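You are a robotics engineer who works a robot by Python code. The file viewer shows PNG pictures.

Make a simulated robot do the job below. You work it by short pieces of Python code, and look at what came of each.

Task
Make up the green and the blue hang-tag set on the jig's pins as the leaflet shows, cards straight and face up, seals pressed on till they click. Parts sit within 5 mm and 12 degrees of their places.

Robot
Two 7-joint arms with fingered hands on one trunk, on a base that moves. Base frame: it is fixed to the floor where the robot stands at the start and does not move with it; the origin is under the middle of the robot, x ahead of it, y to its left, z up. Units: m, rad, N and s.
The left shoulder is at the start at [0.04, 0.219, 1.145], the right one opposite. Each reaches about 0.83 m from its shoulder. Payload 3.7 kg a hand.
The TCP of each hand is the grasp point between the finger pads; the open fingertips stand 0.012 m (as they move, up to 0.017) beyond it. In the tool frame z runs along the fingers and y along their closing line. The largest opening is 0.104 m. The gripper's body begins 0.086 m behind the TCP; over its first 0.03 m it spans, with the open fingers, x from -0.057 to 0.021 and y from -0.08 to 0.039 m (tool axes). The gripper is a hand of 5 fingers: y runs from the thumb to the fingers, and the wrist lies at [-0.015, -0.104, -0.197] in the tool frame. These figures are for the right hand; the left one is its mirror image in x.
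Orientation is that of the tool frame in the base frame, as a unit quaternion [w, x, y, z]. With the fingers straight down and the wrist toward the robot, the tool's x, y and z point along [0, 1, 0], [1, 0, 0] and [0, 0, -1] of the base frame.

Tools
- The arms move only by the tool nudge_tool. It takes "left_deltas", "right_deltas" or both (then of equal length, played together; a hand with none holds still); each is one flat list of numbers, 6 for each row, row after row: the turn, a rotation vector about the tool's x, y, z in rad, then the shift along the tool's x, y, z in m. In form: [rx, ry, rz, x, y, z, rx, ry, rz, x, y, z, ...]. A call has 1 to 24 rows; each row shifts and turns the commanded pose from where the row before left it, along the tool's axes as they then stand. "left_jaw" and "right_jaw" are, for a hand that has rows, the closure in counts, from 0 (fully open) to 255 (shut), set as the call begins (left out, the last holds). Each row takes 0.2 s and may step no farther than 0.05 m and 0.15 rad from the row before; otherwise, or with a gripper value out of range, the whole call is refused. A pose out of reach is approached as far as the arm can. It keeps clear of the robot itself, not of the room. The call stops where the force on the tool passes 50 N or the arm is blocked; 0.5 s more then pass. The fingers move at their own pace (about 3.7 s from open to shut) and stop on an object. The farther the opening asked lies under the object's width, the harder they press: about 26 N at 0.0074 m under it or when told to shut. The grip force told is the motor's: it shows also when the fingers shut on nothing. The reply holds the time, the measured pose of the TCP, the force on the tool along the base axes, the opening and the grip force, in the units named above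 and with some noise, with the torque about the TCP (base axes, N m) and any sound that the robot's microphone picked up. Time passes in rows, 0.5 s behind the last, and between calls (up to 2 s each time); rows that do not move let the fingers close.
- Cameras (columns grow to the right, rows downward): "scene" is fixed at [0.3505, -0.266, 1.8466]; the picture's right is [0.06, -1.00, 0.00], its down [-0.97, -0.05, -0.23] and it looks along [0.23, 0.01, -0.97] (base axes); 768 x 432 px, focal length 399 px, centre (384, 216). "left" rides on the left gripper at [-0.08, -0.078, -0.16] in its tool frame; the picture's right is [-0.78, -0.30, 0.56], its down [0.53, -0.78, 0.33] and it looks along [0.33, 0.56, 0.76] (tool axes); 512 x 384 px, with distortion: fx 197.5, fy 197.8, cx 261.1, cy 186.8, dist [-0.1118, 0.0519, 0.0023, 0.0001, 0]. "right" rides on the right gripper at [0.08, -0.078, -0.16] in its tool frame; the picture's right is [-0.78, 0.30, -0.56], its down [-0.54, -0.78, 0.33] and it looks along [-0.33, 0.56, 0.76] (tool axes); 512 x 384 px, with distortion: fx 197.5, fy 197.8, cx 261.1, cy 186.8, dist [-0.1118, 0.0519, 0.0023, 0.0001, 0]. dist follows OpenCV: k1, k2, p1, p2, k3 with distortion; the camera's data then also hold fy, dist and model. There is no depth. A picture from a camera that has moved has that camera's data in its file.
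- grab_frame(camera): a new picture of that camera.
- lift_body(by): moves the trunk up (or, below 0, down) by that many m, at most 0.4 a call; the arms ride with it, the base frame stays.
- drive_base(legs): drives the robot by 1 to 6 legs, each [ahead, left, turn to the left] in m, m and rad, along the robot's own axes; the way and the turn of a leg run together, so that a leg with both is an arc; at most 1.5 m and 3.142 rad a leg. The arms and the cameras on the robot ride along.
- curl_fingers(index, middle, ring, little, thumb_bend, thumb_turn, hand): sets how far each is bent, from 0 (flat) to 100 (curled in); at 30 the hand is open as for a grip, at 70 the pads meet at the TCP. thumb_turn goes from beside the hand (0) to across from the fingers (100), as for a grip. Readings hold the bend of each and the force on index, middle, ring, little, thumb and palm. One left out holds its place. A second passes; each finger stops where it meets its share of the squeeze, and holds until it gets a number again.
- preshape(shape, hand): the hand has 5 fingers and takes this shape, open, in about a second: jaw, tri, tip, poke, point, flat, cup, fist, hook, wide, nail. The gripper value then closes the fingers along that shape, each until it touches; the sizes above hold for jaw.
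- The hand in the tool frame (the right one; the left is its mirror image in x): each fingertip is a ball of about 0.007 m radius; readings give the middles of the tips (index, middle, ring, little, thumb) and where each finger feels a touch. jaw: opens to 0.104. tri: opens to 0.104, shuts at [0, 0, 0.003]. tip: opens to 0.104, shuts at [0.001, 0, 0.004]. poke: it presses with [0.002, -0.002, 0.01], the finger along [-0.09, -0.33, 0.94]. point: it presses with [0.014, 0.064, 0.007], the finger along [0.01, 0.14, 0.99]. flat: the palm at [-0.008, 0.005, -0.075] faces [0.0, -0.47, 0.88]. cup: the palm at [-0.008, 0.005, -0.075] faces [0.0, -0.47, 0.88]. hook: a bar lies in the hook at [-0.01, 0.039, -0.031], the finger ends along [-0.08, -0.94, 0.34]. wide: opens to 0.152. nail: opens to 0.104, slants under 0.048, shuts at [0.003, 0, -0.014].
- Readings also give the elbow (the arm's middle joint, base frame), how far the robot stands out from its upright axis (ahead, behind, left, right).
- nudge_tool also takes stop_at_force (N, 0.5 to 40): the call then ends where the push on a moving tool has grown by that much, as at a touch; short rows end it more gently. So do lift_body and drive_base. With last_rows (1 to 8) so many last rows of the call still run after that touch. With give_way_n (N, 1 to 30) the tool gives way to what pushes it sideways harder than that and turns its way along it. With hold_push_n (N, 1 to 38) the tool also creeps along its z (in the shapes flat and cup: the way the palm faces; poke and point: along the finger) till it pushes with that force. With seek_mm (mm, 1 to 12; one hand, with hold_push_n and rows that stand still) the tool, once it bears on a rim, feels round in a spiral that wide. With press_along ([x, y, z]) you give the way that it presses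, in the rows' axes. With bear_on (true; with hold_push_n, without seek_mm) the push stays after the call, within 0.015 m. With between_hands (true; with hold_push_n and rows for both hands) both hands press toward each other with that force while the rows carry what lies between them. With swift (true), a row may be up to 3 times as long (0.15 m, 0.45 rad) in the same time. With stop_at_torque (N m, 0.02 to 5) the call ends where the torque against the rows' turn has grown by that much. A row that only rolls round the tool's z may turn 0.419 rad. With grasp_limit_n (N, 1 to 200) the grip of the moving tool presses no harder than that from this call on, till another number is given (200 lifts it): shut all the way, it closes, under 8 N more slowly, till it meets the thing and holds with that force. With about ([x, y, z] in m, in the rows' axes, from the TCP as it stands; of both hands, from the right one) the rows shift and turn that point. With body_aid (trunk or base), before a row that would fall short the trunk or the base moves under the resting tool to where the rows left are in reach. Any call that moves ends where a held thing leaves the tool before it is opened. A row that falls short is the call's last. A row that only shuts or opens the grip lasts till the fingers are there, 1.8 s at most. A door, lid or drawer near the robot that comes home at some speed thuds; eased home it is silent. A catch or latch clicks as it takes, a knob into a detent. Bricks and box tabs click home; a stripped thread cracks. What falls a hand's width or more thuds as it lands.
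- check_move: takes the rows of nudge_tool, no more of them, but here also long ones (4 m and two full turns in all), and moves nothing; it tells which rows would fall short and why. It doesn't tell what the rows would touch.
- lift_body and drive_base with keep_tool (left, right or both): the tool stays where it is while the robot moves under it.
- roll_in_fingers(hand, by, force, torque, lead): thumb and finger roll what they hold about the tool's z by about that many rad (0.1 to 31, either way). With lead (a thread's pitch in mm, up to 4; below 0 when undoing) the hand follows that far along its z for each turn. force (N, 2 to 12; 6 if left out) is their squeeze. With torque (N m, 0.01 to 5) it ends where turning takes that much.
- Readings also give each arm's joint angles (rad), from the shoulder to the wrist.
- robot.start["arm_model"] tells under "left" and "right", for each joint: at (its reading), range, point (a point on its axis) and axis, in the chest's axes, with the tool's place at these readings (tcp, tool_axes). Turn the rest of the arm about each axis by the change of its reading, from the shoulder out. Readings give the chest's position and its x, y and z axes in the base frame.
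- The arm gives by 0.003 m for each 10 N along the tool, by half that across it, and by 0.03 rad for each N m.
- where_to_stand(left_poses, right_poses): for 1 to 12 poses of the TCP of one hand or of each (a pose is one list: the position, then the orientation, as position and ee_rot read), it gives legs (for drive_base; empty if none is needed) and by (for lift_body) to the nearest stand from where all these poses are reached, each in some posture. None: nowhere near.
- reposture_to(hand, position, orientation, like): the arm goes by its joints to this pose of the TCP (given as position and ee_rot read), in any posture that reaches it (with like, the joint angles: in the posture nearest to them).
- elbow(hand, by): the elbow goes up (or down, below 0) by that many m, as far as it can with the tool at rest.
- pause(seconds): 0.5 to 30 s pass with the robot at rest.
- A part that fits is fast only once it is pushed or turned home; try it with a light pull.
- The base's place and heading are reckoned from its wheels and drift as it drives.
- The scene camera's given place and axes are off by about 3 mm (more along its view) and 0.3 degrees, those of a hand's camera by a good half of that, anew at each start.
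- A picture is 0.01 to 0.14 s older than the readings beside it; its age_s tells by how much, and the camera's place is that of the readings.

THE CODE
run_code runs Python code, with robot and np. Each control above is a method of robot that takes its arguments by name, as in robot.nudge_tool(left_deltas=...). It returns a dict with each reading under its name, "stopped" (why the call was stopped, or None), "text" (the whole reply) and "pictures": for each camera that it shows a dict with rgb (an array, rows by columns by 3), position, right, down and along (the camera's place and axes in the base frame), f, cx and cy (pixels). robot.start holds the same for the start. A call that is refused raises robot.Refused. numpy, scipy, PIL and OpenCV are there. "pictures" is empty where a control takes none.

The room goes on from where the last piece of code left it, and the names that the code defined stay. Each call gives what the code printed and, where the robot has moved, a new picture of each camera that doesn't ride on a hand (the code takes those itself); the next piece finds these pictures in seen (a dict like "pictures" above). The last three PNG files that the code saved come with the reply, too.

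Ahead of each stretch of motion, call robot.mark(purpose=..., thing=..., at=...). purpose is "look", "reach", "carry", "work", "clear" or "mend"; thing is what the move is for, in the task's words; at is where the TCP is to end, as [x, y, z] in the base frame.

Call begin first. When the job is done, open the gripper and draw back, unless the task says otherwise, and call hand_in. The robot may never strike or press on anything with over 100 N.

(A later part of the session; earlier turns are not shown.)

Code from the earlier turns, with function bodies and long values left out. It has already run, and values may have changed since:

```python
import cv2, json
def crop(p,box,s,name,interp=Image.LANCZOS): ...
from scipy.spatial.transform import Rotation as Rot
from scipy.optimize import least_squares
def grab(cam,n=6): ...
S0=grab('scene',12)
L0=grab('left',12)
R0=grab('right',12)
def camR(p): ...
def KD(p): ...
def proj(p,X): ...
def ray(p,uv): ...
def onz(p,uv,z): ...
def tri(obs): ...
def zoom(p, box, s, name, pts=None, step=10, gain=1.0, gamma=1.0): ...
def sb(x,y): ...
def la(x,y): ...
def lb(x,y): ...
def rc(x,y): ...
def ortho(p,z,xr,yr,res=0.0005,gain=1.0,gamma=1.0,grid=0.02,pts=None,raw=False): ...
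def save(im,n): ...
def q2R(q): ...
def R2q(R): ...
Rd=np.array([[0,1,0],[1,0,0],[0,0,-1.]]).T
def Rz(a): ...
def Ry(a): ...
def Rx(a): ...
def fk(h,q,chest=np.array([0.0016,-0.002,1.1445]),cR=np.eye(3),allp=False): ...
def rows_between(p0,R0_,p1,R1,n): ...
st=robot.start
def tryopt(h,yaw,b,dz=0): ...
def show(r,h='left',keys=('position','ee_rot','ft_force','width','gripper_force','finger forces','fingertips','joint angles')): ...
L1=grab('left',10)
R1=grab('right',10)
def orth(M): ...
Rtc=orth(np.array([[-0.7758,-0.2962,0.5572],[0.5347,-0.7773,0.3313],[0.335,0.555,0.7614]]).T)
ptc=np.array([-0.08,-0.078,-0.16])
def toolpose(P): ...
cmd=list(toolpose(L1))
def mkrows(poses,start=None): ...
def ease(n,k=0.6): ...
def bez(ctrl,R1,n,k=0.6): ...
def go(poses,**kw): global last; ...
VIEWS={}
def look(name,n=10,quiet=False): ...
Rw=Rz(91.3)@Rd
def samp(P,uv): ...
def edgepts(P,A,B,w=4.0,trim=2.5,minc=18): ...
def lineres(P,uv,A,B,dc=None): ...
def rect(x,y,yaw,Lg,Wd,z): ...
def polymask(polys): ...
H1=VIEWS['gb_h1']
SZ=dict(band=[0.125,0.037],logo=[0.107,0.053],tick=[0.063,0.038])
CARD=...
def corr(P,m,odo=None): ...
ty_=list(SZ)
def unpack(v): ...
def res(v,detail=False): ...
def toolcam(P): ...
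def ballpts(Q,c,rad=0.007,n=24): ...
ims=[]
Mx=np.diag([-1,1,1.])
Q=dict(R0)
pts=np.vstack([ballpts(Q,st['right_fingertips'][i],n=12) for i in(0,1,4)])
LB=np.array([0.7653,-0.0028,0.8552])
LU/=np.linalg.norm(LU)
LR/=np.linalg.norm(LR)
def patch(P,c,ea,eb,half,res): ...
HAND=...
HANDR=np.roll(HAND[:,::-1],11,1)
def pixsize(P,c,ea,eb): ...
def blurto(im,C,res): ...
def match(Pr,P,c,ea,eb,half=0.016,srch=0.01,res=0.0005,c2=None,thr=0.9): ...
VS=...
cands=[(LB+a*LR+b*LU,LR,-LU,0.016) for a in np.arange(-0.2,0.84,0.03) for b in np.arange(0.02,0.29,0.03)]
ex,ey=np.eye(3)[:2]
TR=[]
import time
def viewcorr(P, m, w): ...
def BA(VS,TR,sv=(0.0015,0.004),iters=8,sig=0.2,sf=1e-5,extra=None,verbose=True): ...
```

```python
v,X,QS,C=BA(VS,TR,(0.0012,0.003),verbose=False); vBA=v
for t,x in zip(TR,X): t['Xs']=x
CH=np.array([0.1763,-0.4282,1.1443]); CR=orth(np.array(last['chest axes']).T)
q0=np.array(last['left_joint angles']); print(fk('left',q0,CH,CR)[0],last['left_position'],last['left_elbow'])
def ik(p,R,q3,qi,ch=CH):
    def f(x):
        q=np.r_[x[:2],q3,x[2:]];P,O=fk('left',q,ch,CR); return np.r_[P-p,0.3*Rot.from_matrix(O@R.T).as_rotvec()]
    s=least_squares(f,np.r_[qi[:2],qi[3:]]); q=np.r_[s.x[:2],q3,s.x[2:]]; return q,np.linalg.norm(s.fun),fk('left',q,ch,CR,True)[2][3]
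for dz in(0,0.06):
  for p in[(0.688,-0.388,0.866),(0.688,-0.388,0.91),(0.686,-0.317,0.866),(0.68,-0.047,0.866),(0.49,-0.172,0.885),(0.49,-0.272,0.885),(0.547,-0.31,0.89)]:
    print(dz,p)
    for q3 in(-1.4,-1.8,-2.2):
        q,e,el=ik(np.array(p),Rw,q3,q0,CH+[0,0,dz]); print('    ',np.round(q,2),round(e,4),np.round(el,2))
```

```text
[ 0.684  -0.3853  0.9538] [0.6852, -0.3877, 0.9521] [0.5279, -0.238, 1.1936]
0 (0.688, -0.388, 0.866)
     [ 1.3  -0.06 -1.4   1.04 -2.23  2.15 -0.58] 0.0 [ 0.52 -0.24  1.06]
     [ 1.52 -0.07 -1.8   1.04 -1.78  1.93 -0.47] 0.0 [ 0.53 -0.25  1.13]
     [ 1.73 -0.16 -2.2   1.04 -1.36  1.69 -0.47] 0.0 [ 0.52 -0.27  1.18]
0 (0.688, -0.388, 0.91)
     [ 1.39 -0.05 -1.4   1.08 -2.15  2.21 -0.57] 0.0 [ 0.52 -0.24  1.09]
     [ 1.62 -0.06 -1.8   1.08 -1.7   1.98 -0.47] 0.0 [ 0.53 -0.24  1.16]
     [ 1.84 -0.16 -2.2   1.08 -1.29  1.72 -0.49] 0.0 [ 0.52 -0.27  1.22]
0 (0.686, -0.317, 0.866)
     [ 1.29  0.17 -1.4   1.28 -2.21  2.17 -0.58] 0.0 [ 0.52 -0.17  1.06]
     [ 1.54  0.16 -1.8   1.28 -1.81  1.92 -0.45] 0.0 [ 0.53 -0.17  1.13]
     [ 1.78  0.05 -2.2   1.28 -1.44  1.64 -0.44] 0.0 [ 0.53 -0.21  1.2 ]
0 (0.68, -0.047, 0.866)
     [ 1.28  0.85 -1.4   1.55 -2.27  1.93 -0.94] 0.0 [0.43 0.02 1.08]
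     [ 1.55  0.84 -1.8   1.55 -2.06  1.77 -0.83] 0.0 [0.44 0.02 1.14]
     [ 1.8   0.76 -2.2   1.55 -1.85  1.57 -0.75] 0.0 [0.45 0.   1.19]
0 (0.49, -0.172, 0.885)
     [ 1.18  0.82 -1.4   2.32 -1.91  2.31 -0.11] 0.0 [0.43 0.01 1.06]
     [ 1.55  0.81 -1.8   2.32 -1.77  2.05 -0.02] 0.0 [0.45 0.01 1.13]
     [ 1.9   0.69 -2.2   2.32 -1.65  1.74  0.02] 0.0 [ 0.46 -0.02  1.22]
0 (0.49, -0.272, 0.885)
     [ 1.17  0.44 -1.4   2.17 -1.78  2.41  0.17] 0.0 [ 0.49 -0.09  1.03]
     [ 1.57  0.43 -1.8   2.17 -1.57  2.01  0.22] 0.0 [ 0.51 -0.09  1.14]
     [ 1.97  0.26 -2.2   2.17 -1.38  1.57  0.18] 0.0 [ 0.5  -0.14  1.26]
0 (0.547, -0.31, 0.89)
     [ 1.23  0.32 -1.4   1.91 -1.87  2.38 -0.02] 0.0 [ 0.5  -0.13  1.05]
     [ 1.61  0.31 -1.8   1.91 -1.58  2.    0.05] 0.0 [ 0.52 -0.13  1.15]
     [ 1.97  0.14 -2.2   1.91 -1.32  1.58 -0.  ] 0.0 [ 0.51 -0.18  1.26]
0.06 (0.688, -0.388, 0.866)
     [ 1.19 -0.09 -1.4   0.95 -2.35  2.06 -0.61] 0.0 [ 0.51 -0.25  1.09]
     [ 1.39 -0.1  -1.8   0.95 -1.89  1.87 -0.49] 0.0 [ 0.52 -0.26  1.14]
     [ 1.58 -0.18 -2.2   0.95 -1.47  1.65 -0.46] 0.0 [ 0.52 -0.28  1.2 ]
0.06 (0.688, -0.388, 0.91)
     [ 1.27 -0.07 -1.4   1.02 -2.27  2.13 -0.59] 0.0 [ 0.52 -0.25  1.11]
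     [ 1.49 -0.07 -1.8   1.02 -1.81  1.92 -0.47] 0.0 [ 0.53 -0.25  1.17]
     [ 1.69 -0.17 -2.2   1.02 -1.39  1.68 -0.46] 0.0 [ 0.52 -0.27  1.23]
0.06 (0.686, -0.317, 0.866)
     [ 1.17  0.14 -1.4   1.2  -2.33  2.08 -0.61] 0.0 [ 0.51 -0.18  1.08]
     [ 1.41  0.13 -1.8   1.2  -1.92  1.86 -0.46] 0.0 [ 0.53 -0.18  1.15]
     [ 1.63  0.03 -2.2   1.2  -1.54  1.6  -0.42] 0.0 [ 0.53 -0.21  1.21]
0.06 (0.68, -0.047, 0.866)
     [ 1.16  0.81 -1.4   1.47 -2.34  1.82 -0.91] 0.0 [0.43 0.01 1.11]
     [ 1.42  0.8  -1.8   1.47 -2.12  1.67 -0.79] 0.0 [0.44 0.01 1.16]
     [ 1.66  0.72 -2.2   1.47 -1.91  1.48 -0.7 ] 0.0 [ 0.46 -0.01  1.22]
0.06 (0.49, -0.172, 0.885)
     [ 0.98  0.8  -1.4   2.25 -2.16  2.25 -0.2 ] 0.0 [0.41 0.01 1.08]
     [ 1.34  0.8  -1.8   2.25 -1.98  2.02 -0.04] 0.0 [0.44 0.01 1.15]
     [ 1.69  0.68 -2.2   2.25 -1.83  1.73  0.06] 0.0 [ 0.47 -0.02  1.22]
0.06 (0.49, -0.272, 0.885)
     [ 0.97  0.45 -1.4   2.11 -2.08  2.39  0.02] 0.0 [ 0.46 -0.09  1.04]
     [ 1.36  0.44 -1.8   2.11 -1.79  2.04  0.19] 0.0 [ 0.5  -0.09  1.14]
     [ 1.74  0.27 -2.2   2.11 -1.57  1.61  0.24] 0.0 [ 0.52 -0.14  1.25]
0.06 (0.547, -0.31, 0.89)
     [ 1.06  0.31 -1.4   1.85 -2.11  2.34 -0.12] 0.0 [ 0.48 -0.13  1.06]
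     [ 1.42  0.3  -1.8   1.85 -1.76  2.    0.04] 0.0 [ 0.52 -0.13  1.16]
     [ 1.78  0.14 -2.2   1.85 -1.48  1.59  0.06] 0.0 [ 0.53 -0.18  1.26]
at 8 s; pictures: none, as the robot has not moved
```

```python
ZC=0.862
def fitcards(QS,names,w=1.5,iters=2,views=None):
    global ZC,TH
    for it in range(iters):
        OB=[]
        for vn,Q in QS.items():
            if views and vn not in views: continue
            for cn in names:
                ty,x,y,yw=CARD[cn]; Cc=rect(x,y,yw,*SZ[ty],ZC)
                for e in range(4):
                    uv=edgepts(Q,Cc[e],Cc[(e+1)%4],w=w if it==0 else 0.9)
                    if len(uv): OB.append((vn,cn,e,uv,ray(Q,uv)@camR(Q)))
        def f(v,det=False):
            out=[]
            for vn,cn,e,uv,dc in OB:
                i=names.index(cn);c=v[9+3*i:12+3*i];k=ty_.index(CARD[cn][0]);Cc=rect(c[0],c[1],np.degrees(c[2]),*v[3+2*k:5+2*k],v[0])
                A,B=Cc[e].copy(),Cc[(e+1)%4].copy()
                if ((A+B)/2-Cc.mean(0))@(QS[vn]['position']-A)>0: A[2]-=v[1];B[2]-=v[1]
                rr=lineres(QS[vn],uv,A,B,dc)+v[2]*1e3
                out.append(rr if det else rr/(0.3 if vn[0]=='R' else 0.12))
            if det: return out
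            return np.concatenate(out+[[(v[1]-0.001)/0.0003],(v[3:9]-x0[3:9])/0.002])
        x0=np.r_[ZC,0.001,0,np.ravel([SZ[t] for t in ty_]),np.ravel([[CARD[c][1],CARD[c][2],np.radians(CARD[c][3])] for c in names])]
        s=least_squares(f,x0,x_scale=1e-3,loss='cauchy',f_scale=2); v=s.x
        ZC=v[0];TH=v[1]
        for k,t in enumerate(ty_): SZ[t]=list(v[3+2*k:5+2*k])
        for i,c in enumerate(names): CARD[c][1:]=[v[9+3*i],v[10+3*i],np.degrees(v[11+3*i])]
    print('z',ZC,'t',TH,'bias',v[2]*1e3,{k:np.round(x,5) for k,x in SZ.items()})
    for c in names: print(c,np.round(CARD[c][1:],4))
fitcards(QS,list(CARD),w=2,iters=3)
def maptool(Q):
    # tool pose in the map frame from an adjusted left camera
    m=vBA[:6]; Rn=camR(Q)@Rot.from_rotvec(m[3:6]).as_matrix().T; pn=Q['position']-Rn@m[:3]
    R=Rn@Rtc.T; return pn-R@ptc,R
print(maptool(QS['H1']),toolpose(H1)[0])
save(np.vstack([ortho(QS[n],ZC-0.001,(0.62,0.76),(-0.43,-0.15),0.0002,grid=0.01,gamma=0.7) for n in('H1','L1')]),'a.png')
robot.mark(purpose='reach',thing='green band',at=[0.688,-0.388,0.866])
last=robot.elbow(hand='left',by=0.05); show(last); print(last['left_elbow'])
P=look('H2')
```

```text
z 0.8616285797404216 t 0.0003619288209675239 bias 0.002954613499897045 {'band': array([0.1244, 0.0374]), 'logo': array([0.1082, 0.054 ]), 'tick': array([0.0624, 0.0382])}
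bb [ 0.679  -0.0459  1.442 ]
l1 [ 0.6807 -0.116   1.3616]
bt [ 0.6822 -0.1833  1.6496]
gt [ 0.6837 -0.2454  1.4561]
l2 [ 0.6856 -0.3166  1.5204]
gb [ 0.6874 -0.3878  1.4923]
(array([ 0.6851, -0.3865,  0.9522]), array([[-0.9998, -0.0184,  0.0019],
       [-0.0184,  0.9998,  0.0045],
       [-0.002 ,  0.0045, -1.    ]])) [ 0.6857 -0.3857  0.9522]
t 9.2 stopped: None
   position [0.6834, -0.3876, 0.952]
   ee_rot [0.002, -0.009, 1.0, 0.001]
   ft_force [0.1, -0.2, 0.0]
   width 0.0506
   gripper_force 0.1
   finger forces [0.1, 0.1, 0.0, 0.0, 0.0, 0.0]
   fingertips [[-0.0095, 0.0317, 0.0038], [0.0083, 0.0329, 0.0043], [0.0258, -0.006, -0.0554], [0.0361, -0.0084, -0.0618], [-0.0001, -0.0324, 0.0025]]
   joint angles [1.908, -0.115, -2.128, 1.127, -1.293, 1.794, -0.497]
[0.5131, -0.261, 1.239]
H2 cmd [ 0.686 -0.39   0.95 ] cam-cmd mm [-0.1892  4.1175  2.3621] read-cmd mm [-2.6  2.4  2. ] rot mrad [ 5.5435 -3.2466 -5.734 ]
at 9 s; pictures: scene, a.png
```

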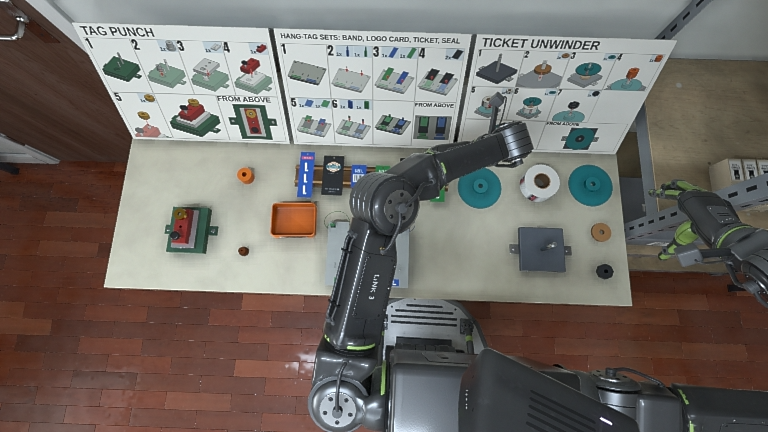

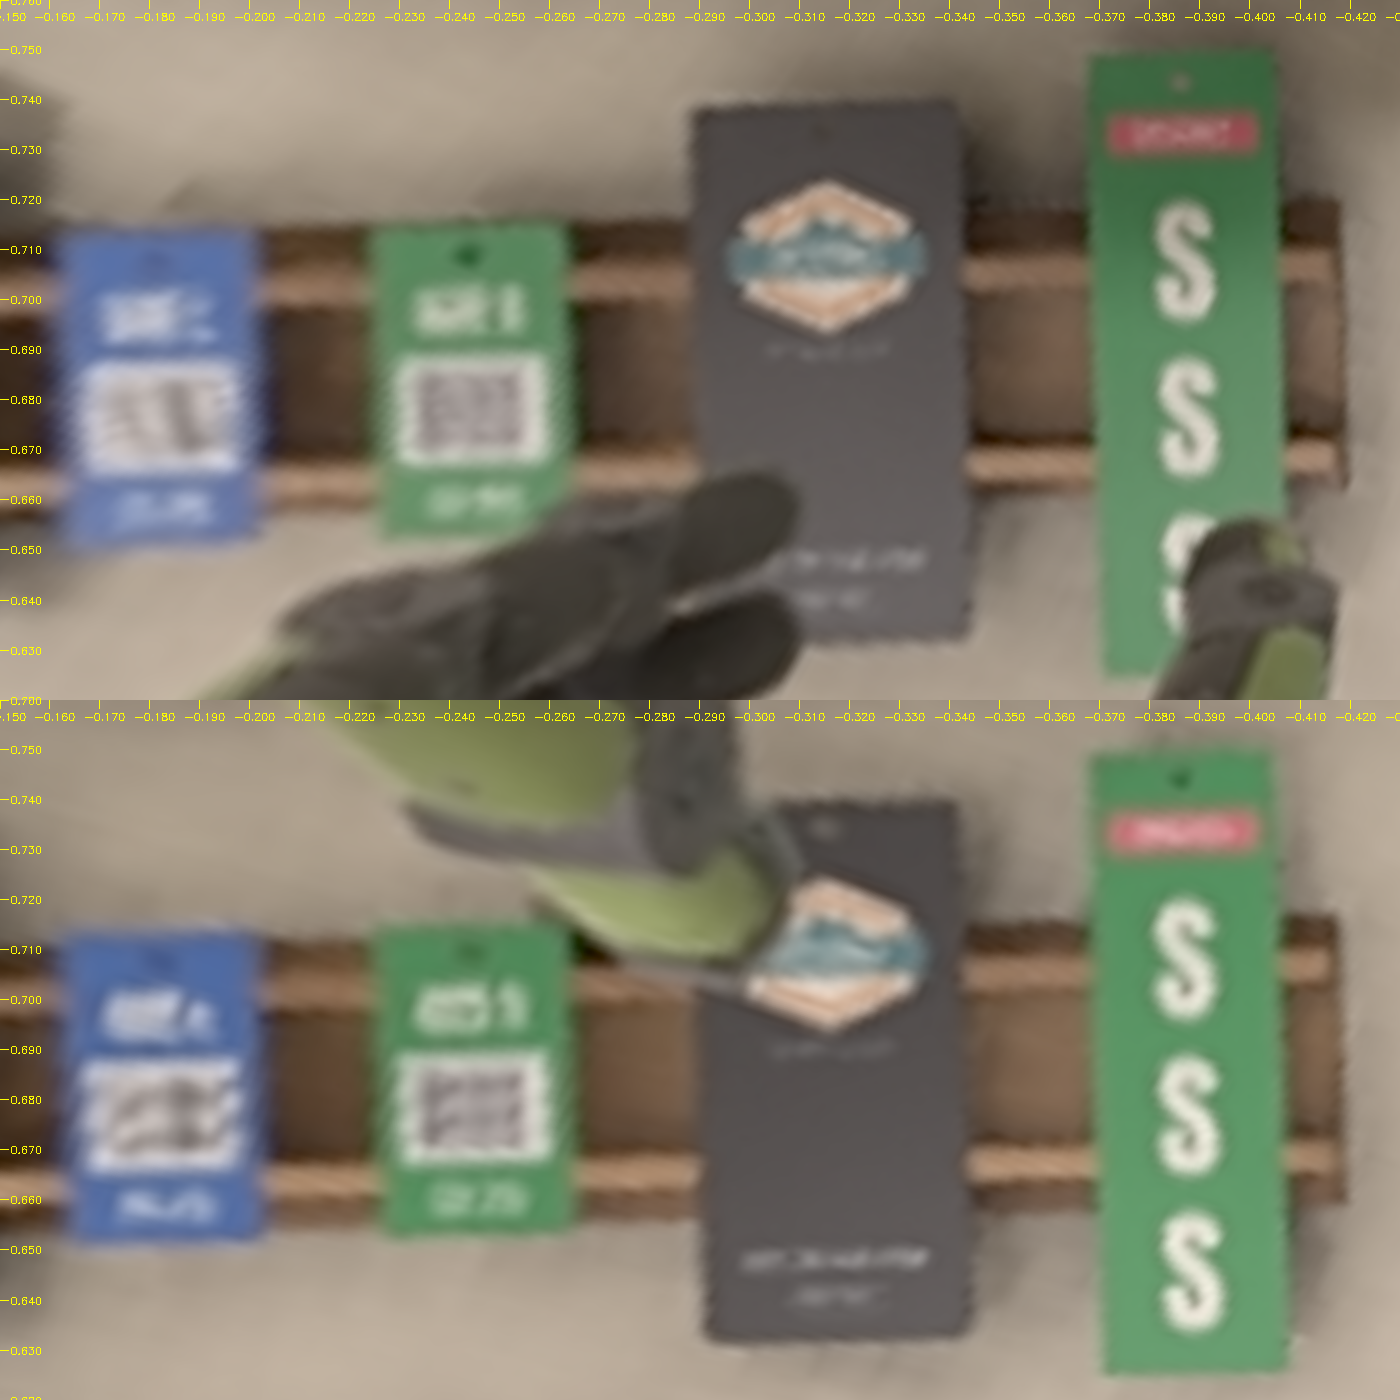

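```python
GONE=set()
for t in TR:
    t['on']='leaf' if t['leaf'] else min(CARD,key=lambda c:abs(CARD[c][2]-t['X'][1]))
def localize(P,w0=None,verbose=True,srch=0.005):
    if 'hmask' not in P: P['hmask']=HAND
    w=np.zeros(6) if w0 is None else w0.copy()
    for rnd in range(2):
        Q=viewcorr(P,vBA[:6],w); Q['g']=P['rgbf'].mean(2).astype(np.float32); Xs=[];U=[];ids=[]
        for i,t in enumerate(TR):
            if t['on'] in GONE: continue
            Qr=QS[t['ref']]; d=ray(Qr,t['ob'][t['ref']])[0]; c=Qr['position']+d*((t['Xs']-Qr['position'])@d)
            m=match(Qr,Q,c,t['ea'],t['eb'],t['hf'],srch=srch if rnd==0 else 0.002,c2=t['Xs'])
            if m: Xs.append(t['Xs']);U.append(m[0]);ids.append(i)
        if len(Xs)==0: break
        Xs=np.array(Xs);U=np.array(U); wt=np.ones(len(U)); pri=np.array([.0012]*3+[.003]*3)
        for k in range(3):
            s=least_squares(lambda w:np.r_[((proj(viewcorr(P,vBA[:6],w),Xs)-U)*wt[:,None]/0.15).ravel(),w/pri],w,x_scale=1e-3); w=s.x
            e=np.linalg.norm(proj(viewcorr(P,vBA[:6],w),Xs)-U,axis=1); wt=1/np.sqrt(1+(e/0.3)**2)
    Q=viewcorr(P,vBA[:6],w); Q['w']=w; P['w']=w; P['obs']=dict(zip(ids,U))
    if verbose and len(ids): print('landmarks',len(Xs),'med px %.2f'%np.median(e),'w',np.round(w*1e3,2),'sd',np.round(np.sqrt(np.diag(np.linalg.inv(s.jac.T@s.jac)))*1e3,2))
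    return Q
def rebase(Q):
    p,R=maptool(Q); print('map-cmd mm',np.round((p-cmd[0])*1e3,2),'mrad',np.round(Rot.from_matrix(R@cmd[1].T).as_rotvec()*1e3,1)); cmd[0],cmd[1]=p,R
Q=localize(VIEWS['H2']); rebase(Q)
YAW=1.48; Rw=Rz(90+YAW)@Rd
def grasp_at(cn,dz=0): return np.array([CARD[cn][1]-0.0006,CARD[cn][2],ZC-0.0004+0.003+dz])
r=go(bez([grasp_at('gb',0.018)],Rw,5)); show(r)
P=look('H3'); Q=localize(P); rebase(Q)
def tipsworld(Q):
    p,R=maptool(Q); return [p+R@np.array(Q['r']['left_fingertips'][i]) for i in(0,1,4)]
def cardpts(Q,cn):
    ty,x,y,yw=CARD[cn]; return proj(Q,rect(x,y,yw,*SZ[ty],ZC))
zoom(P,(210,140,380,290),8,'a.png',pts=np.vstack([ballpts(Q,c,n=12) for c in tipsworld(Q)]+[cardpts(Q,'gb')]),gamma=0.7)
```

```text
landmarks 23 med px 0.07 w [-0.81 -0.14 -0.15 -0.64 -0.9   1.93] sd [0.24 0.15 0.21 0.69 0.93 0.46]
map-cmd mm [-1.    3.72  2.09] mrad [ 4.9 -4.1 -3.8]
t 10.6 stopped: None
   position [0.6866, -0.388, 0.8804]
   ee_rot [0.0, -0.014, 1.0, -0.001]
   ft_force [0.0, -1.0, 0.0]
   width 0.0506
   gripper_force 0.1
   finger forces [0.0, 0.0, 0.0, 0.1, 0.0, 0.1]
   fingertips [[-0.0095, 0.0317, 0.0038], [0.0083, 0.0329, 0.0043], [0.0258, -0.006, -0.0554], [0.0361, -0.0084, -0.0618], [-0.0001, -0.0324, 0.0025]]
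   joint angles [1.655, -0.082, -1.965, 1.08, -1.569, 1.845, -0.442]
H3 cmd [ 0.6868 -0.3878  0.8822] cam-cmd mm [ 0.5463  1.3286 -2.5153] read-cmd mm [-0.2424 -0.159  -1.8286] rot mrad [-1.5869 -0.8117  2.0259]
landmarks 13 med px 0.12 w [-0.4  -0.91 -0.57  1.04  2.7  -0.03] sd [0.24 0.14 0.22 0.94 1.26 0.59]
map-cmd mm [-0.28  0.59 -2.79] mrad [-0.5  1.9  2. ]
at 11 s; pictures: scene, a.png
```

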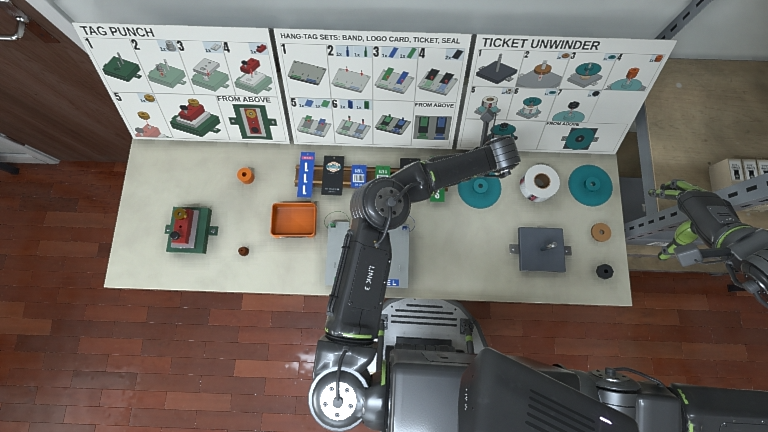

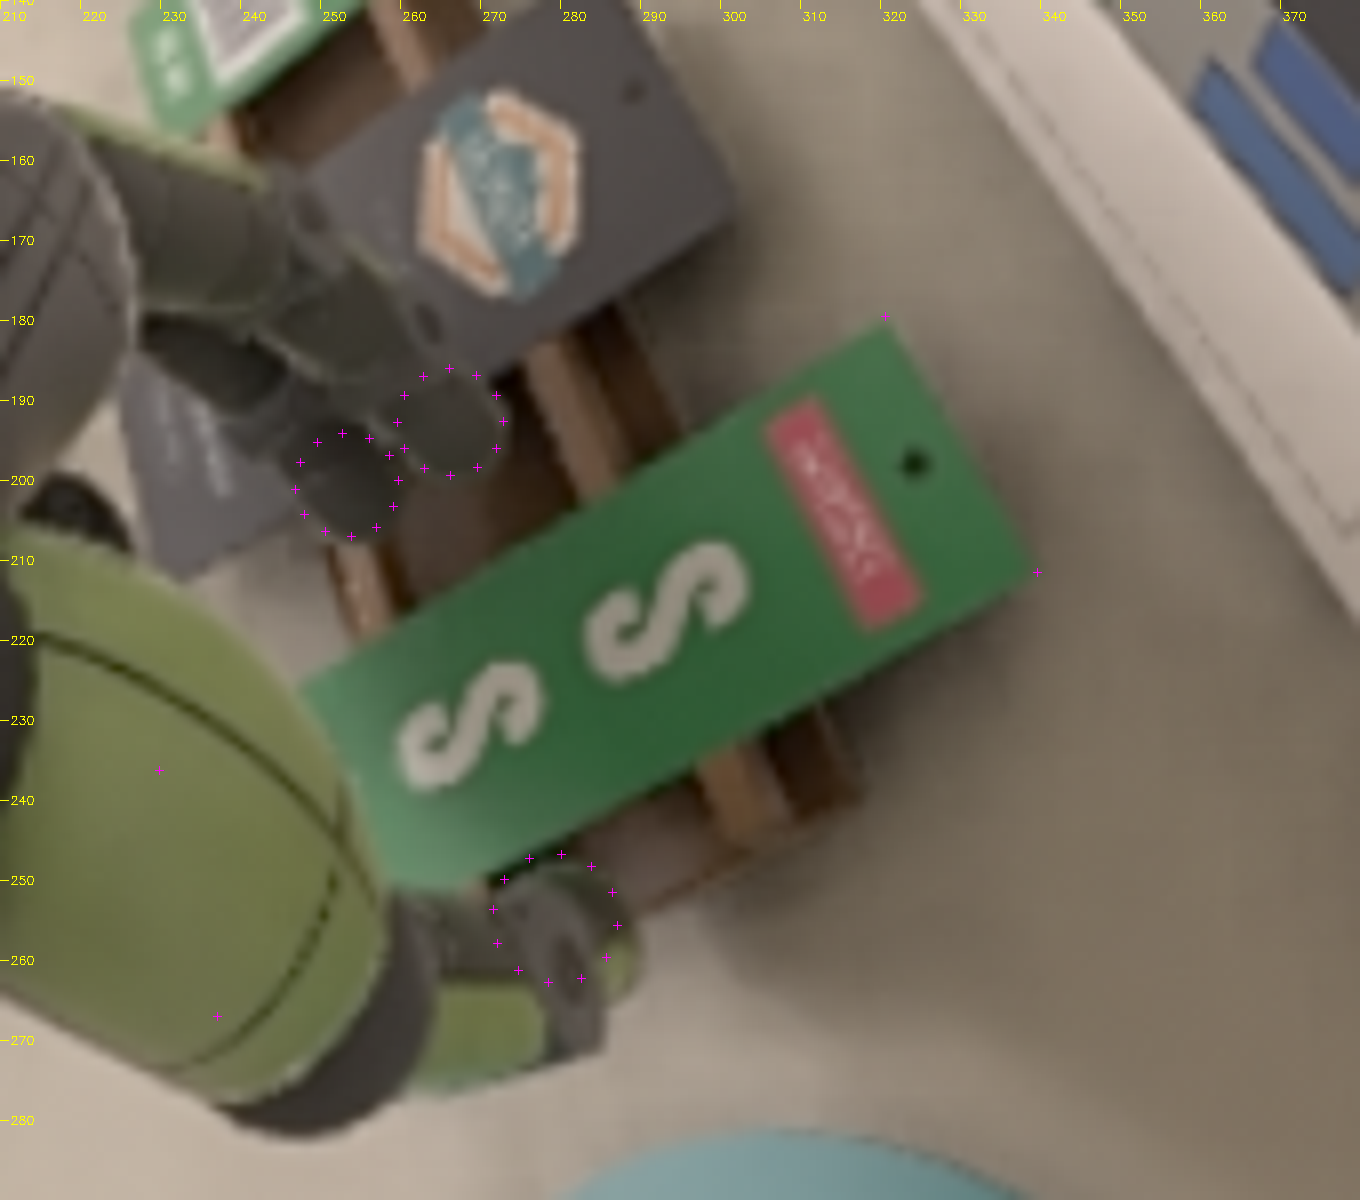

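```python
P=look('H3b',16); Q=localize(P); print(maptool(Q)[0])
save(ortho(Q,ZC,(0.655,0.76),(-0.425,-0.335),0.0001,grid=0.005,gamma=0.7),'a.png')
print(last['text'])
```

```text
H3b cmd [ 0.6866 -0.3873  0.8794] cam-cmd mm [0.8251 0.7388 0.2745] read-cmd mm [ 0.0364 -0.7488  0.9612] rot mrad [-1.0376 -2.704   0.0274]
landmarks 13 med px 0.11 w [-0.4  -0.91 -0.57  1.04  2.7  -0.02] sd [0.24 0.14 0.22 0.94 1.26 0.59]
[ 0.6866 -0.3873  0.8794]
t: 10.6
left_position: [0.6866, -0.388, 0.8804]
left_ee_rot: [0.0, -0.014, 1.0, -0.001]
left_ft_force: [0.0, -1.0, 0.0]
left_moment: [0.05, 0.03, -0.01]
left_width: 0.0506
left_gripper_force: 0.1
left_shape: tri
left_bend: [50.0, 50.0, 95.0, 96.0, 50.0, 100.0]
left_finger forces: [0.0, 0.0, 0.0, 0.1, 0.0, 0.1]
left_fingertips: [[-0.0095, 0.0317, 0.0038], [0.0083, 0.0329, 0.0043], [0.0258, -0.006, -0.0554], [0.0361, -0.0084, -0.0618], [-0.0001, -0.0324, 0.0025]]
left_joint angles: [1.655, -0.082, -1.965, 1.08, -1.569, 1.845, -0.442]
left_elbow: [0.5272, -0.2524, 1.1656]
right_position: [0.5317, -0.7637, 1.1355]
right_ee_rot: [-0.001, 0.706, 0.709, 0.0]
right_ft_force: [0.7, -0.2, -0.1]
right_moment: [0.0, 0.03, 0.01]
right_width: 0.1035
right_gripper_force: 0.0
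right_shape: jaw
right_bend: [30.0, 30.0, 30.0, 30.0, 30.0, 97.0]
right_finger forces: [0.1, 0.0, 0.1, 0.0, 0.0, 0.0]
right_fingertips: [[0.0059, 0.0577, 0.0031], [-0.0107, 0.0585, 0.0032], [-0.0278, 0.0588, -0.0002], [-0.043, 0.0567, -0.0194], [0.0001, -0.0589, 0.0021]]
right_joint angles: [0.159, 1.772, 0.482, 2.199, -1.435, 1.456, -2.426]
right_elbow: [0.2232, -0.9552, 1.2189]
left joints allow a turn about the tool's z of: [2.269, -0.873]
trunk travel left (down, up): [-0.382, 0.09]
robot x, y, heading: [0.1742, -0.4245, 0.008]
stands out: [0.549, 0.356, 0.275, 0.604]
chest position: [0.1756, -0.4288, 1.1435]
chest axes: [[1.0, 0.0047, -0.0017], [-0.0047, 1.0, 0.0021], [0.0017, -0.0021, 1.0]]
at 11 s; pictures: a.png
```

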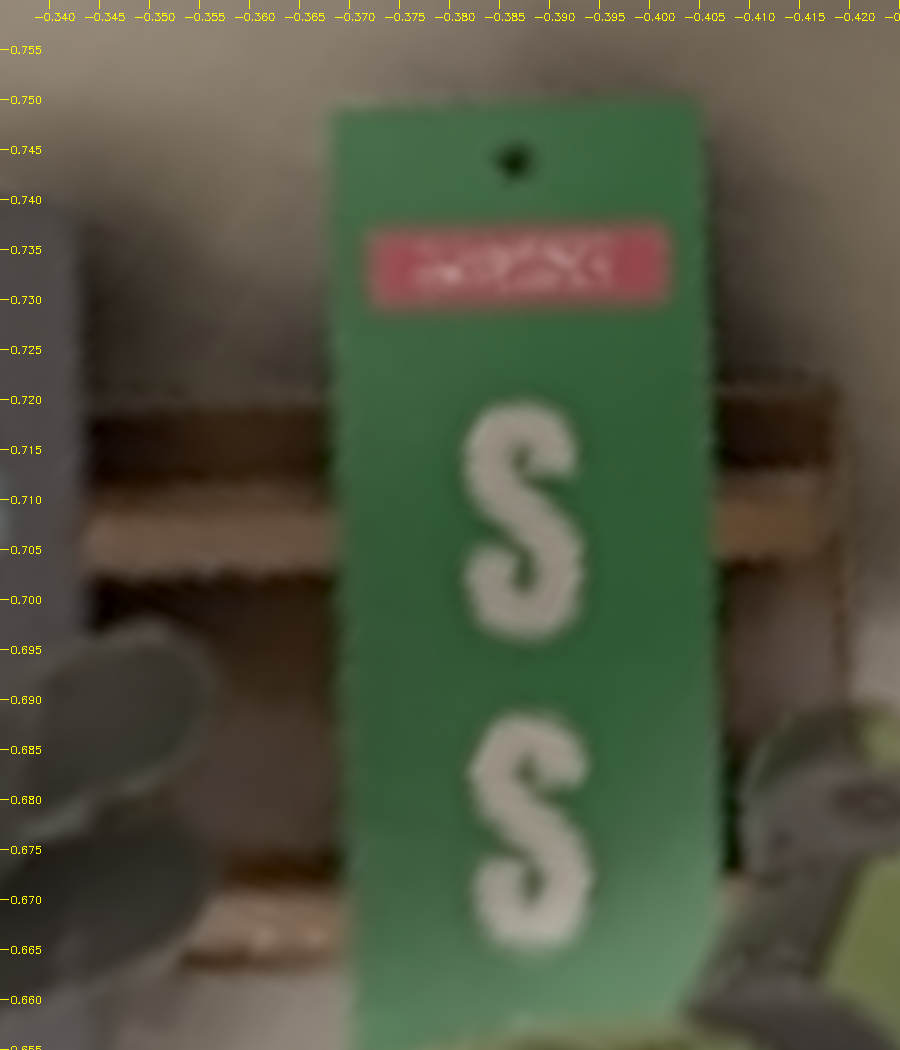

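```python
r=go(bez([grasp_at('gb')],Rw,4,k=0.3),stop_at_force=4); show(r)
P=look('gb_g0'); Q=localize(P); rebase(Q); Qpre=Q
zoom(P,(210,140,380,290),8,'a.png',pts=np.vstack([ballpts(Q,c,n=12) for c in tipsworld(Q)]+[cardpts(Q,'gb')]),gamma=0.7)
Rv=grab('right',10); uv=proj(QS['R1'],[0.687,-0.388,0.865])[0]; print(uv)
zoom(Rv,(0,0,140,110),8,'b.png',gamma=0.7)
```

```text
t 11.9 stopped: None
   position [0.6866, -0.39, 0.8672]
   ee_rot [0.0, -0.014, 1.0, 0.0]
   ft_force [0.6, -0.8, 1.8]
   width 0.0506
   gripper_force 0.0
   finger forces [1.7, 0.9, 0.0, 0.0, 0.0, 0.0]
   fingertips [[-0.0095, 0.0317, 0.0038], [0.0085, 0.032, 0.0041], [0.0258, -0.006, -0.0554], [0.0361, -0.0084, -0.0618], [-0.0001, -0.0324, 0.0025]]
   joint angles [1.557, -0.07, -1.854, 1.056, -1.714, 1.906, -0.449]
   left_touch [[-0.0134, 0.0337, 0.0115], [0.0136, 0.0319, 0.0104], None, None, None]
gb_g0 cmd [ 0.6868 -0.3878  0.8642] cam-cmd mm [ 0.0274 -1.3939  2.5717] read-cmd mm [-0.2424 -2.159   2.9714] rot mrad [ 1.3359 -0.0143  1.9048]
landmarks 12 med px 0.14 w [ 0.35  0.54  0.03 -0.75  1.4  -0.83] sd [0.23 0.13 0.23 0.91 1.28 0.58]
map-cmd mm [ 0.22 -0.91  2.66] mrad [0.6 1.4 1.1]
[52.58   84.0036]
at 12 s; pictures: scene, a.png, b.png
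```

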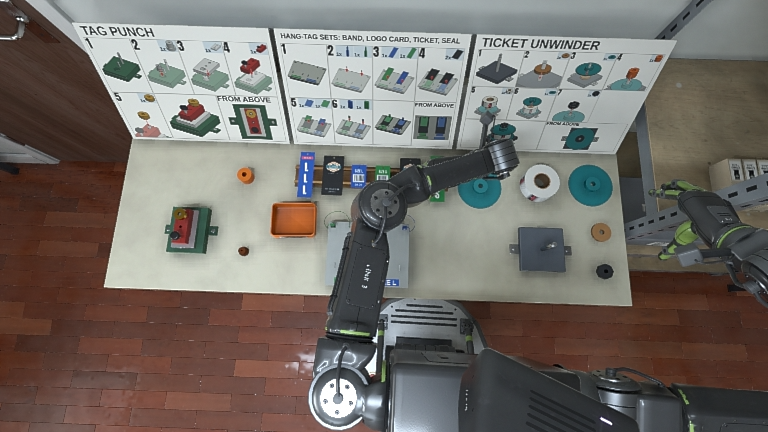

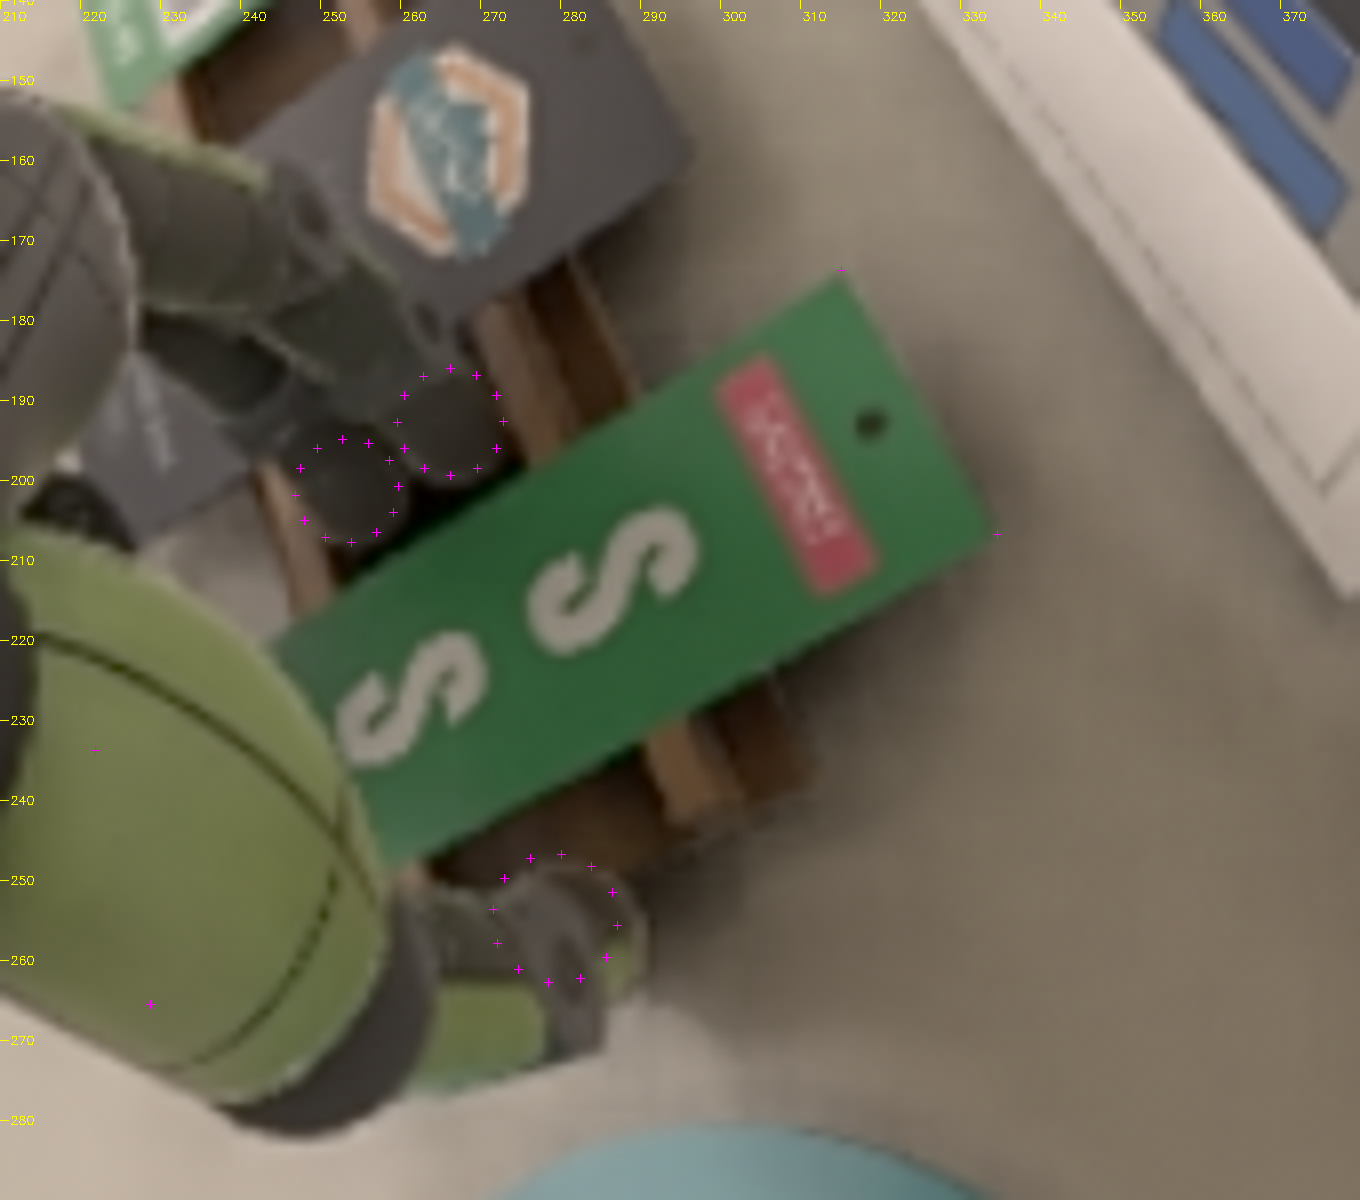

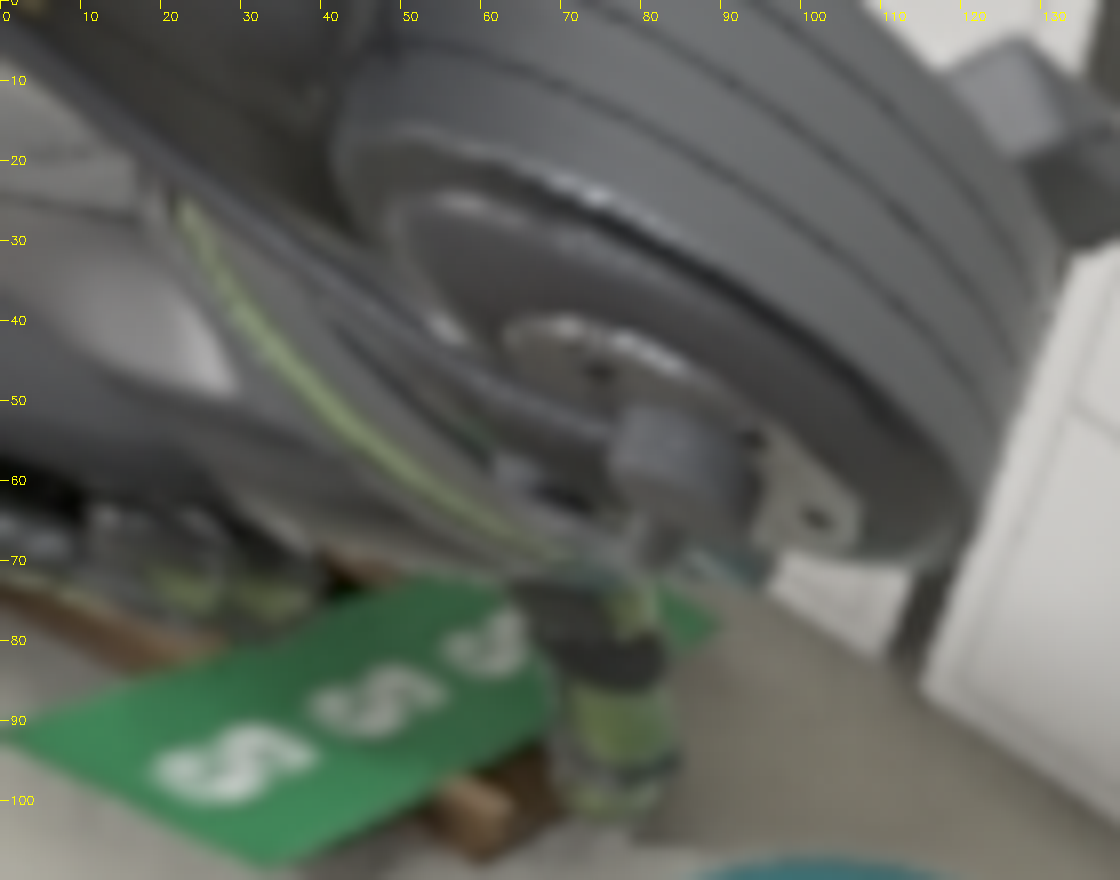

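```python
T=[]
for i in range(5):
    r=robot.pause(seconds=0.5); last=r
    print(r.get('left_touch'),r['left_finger forces'],r['left_ft_force'],r['left_position'],r['left_fingertips'][:2])
    T.append(r['left_touch'][:2])
print(np.mean(T,0),np.std(T,0))
P=look('gb_g1'); Q=localize(P); print(maptool(Q)[0])
save(np.hstack([ortho(q,ZC,(0.65,0.73),(-0.43,-0.39),0.0001,grid=0.005,gamma=0.55) for q in(QS['L1'],QS['H1'],localize(VIEWS['H3b']),Q)]),'a.png')
```

```text
[[-0.0128, 0.0347, 0.0115], [0.0142, 0.0321, 0.0068], None, None, None] [2.1, 1.1, 0.0, 0.0, 0.0, 0.1] [0.1, 0.0, 2.3] [0.6868, -0.3899, 0.8672] [[-0.0085, 0.0325, 0.0041], [0.0095, 0.032, 0.0044]]
[[-0.0125, 0.0334, 0.0119], [0.0139, 0.0314, 0.0086], None, None, None] [1.9, 1.1, 0.0, 0.0, 0.0, 0.0] [0.1, -0.5, 2.7] [0.6868, -0.3899, 0.8671] [[-0.0085, 0.0325, 0.0041], [0.0095, 0.032, 0.0044]]
[None, [0.0125, 0.0314, 0.0107], None, None, None] [0.0, 3.7, 0.0, 0.0, 0.1, 0.0] [1.0, 0.5, 2.6] [0.6867, -0.3897, 0.8675] [[-0.0087, 0.0334, 0.0039], [0.0095, 0.032, 0.0044]]
[[-0.0127, 0.0349, 0.0122], [0.0116, 0.0322, 0.0119], None, None, None] [0.5, 2.4, 0.0, 0.0, 0.1, 0.0] [-0.5, -0.1, 2.3] [0.6863, -0.3899, 0.8672] [[-0.0081, 0.0328, 0.004], [0.0075, 0.0322, 0.0042]]
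[[-0.0124, 0.0343, 0.0125], [0.0134, 0.0317, 0.0107], None, None, None] [1.8, 1.1, 0.0, 0.0, 0.0, 0.1] [0.9, 0.8, 3.3] [0.6864, -0.39, 0.8671] [[-0.0081, 0.0328, 0.004], [0.0085, 0.0325, 0.0041]]
Traceback (most recent call last):
  File "code20", line 7, in <module>
    print(np.mean(T,0),np.std(T,0))
          ~~~~~~~^^^^^
ValueError: setting an array element with a sequence. The requested array has an inhomogeneous shape after 2 dimensions. The detected shape was (5, 2) + inhomogeneous part.
at 14 s; pictures: scene
```

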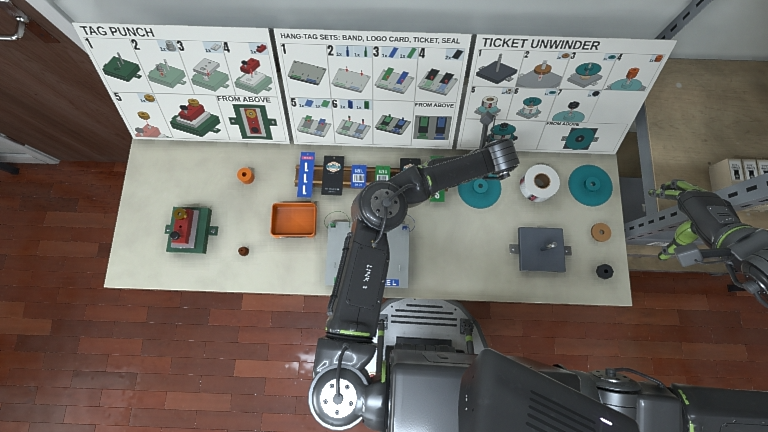

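```python
P=look('gb_g1',30); Q=localize(P); print(maptool(Q)[0])
save(np.hstack([ortho(q,ZC,(0.645,0.73),(-0.43,-0.395),0.0001,grid=0.005,gamma=0.55) for q in(QS['L1'],QS['H1'],localize(VIEWS['H3b']),Q)]),'a.png')
zoom(P,(230,165,320,280),11,'b.png',gamma=0.6,gain=2)
zoom(R1,(0,50,110,125),12,'c.png',gamma=0.7,gain=1.4)
```

```text
gb_g1 cmd [ 0.6871 -0.3888  0.8669] cam-cmd mm [-0.3936 -0.4834 -0.2371] read-cmd mm [-0.6624 -1.2487  0.2155] rot mrad [ 2.1261 -0.8889  1.0776]
landmarks 12 med px 0.13 w [ 0.33  0.63  0.01 -0.35  0.93 -0.66] sd [0.23 0.13 0.23 0.91 1.27 0.58]
[ 0.6869 -0.3886  0.8667]
landmarks 13 med px 0.11 w [-0.4  -0.91 -0.57  1.04  2.7  -0.02] sd [0.24 0.14 0.22 0.94 1.26 0.59]
at 14 s; pictures: a.png, b.png, c.png
```

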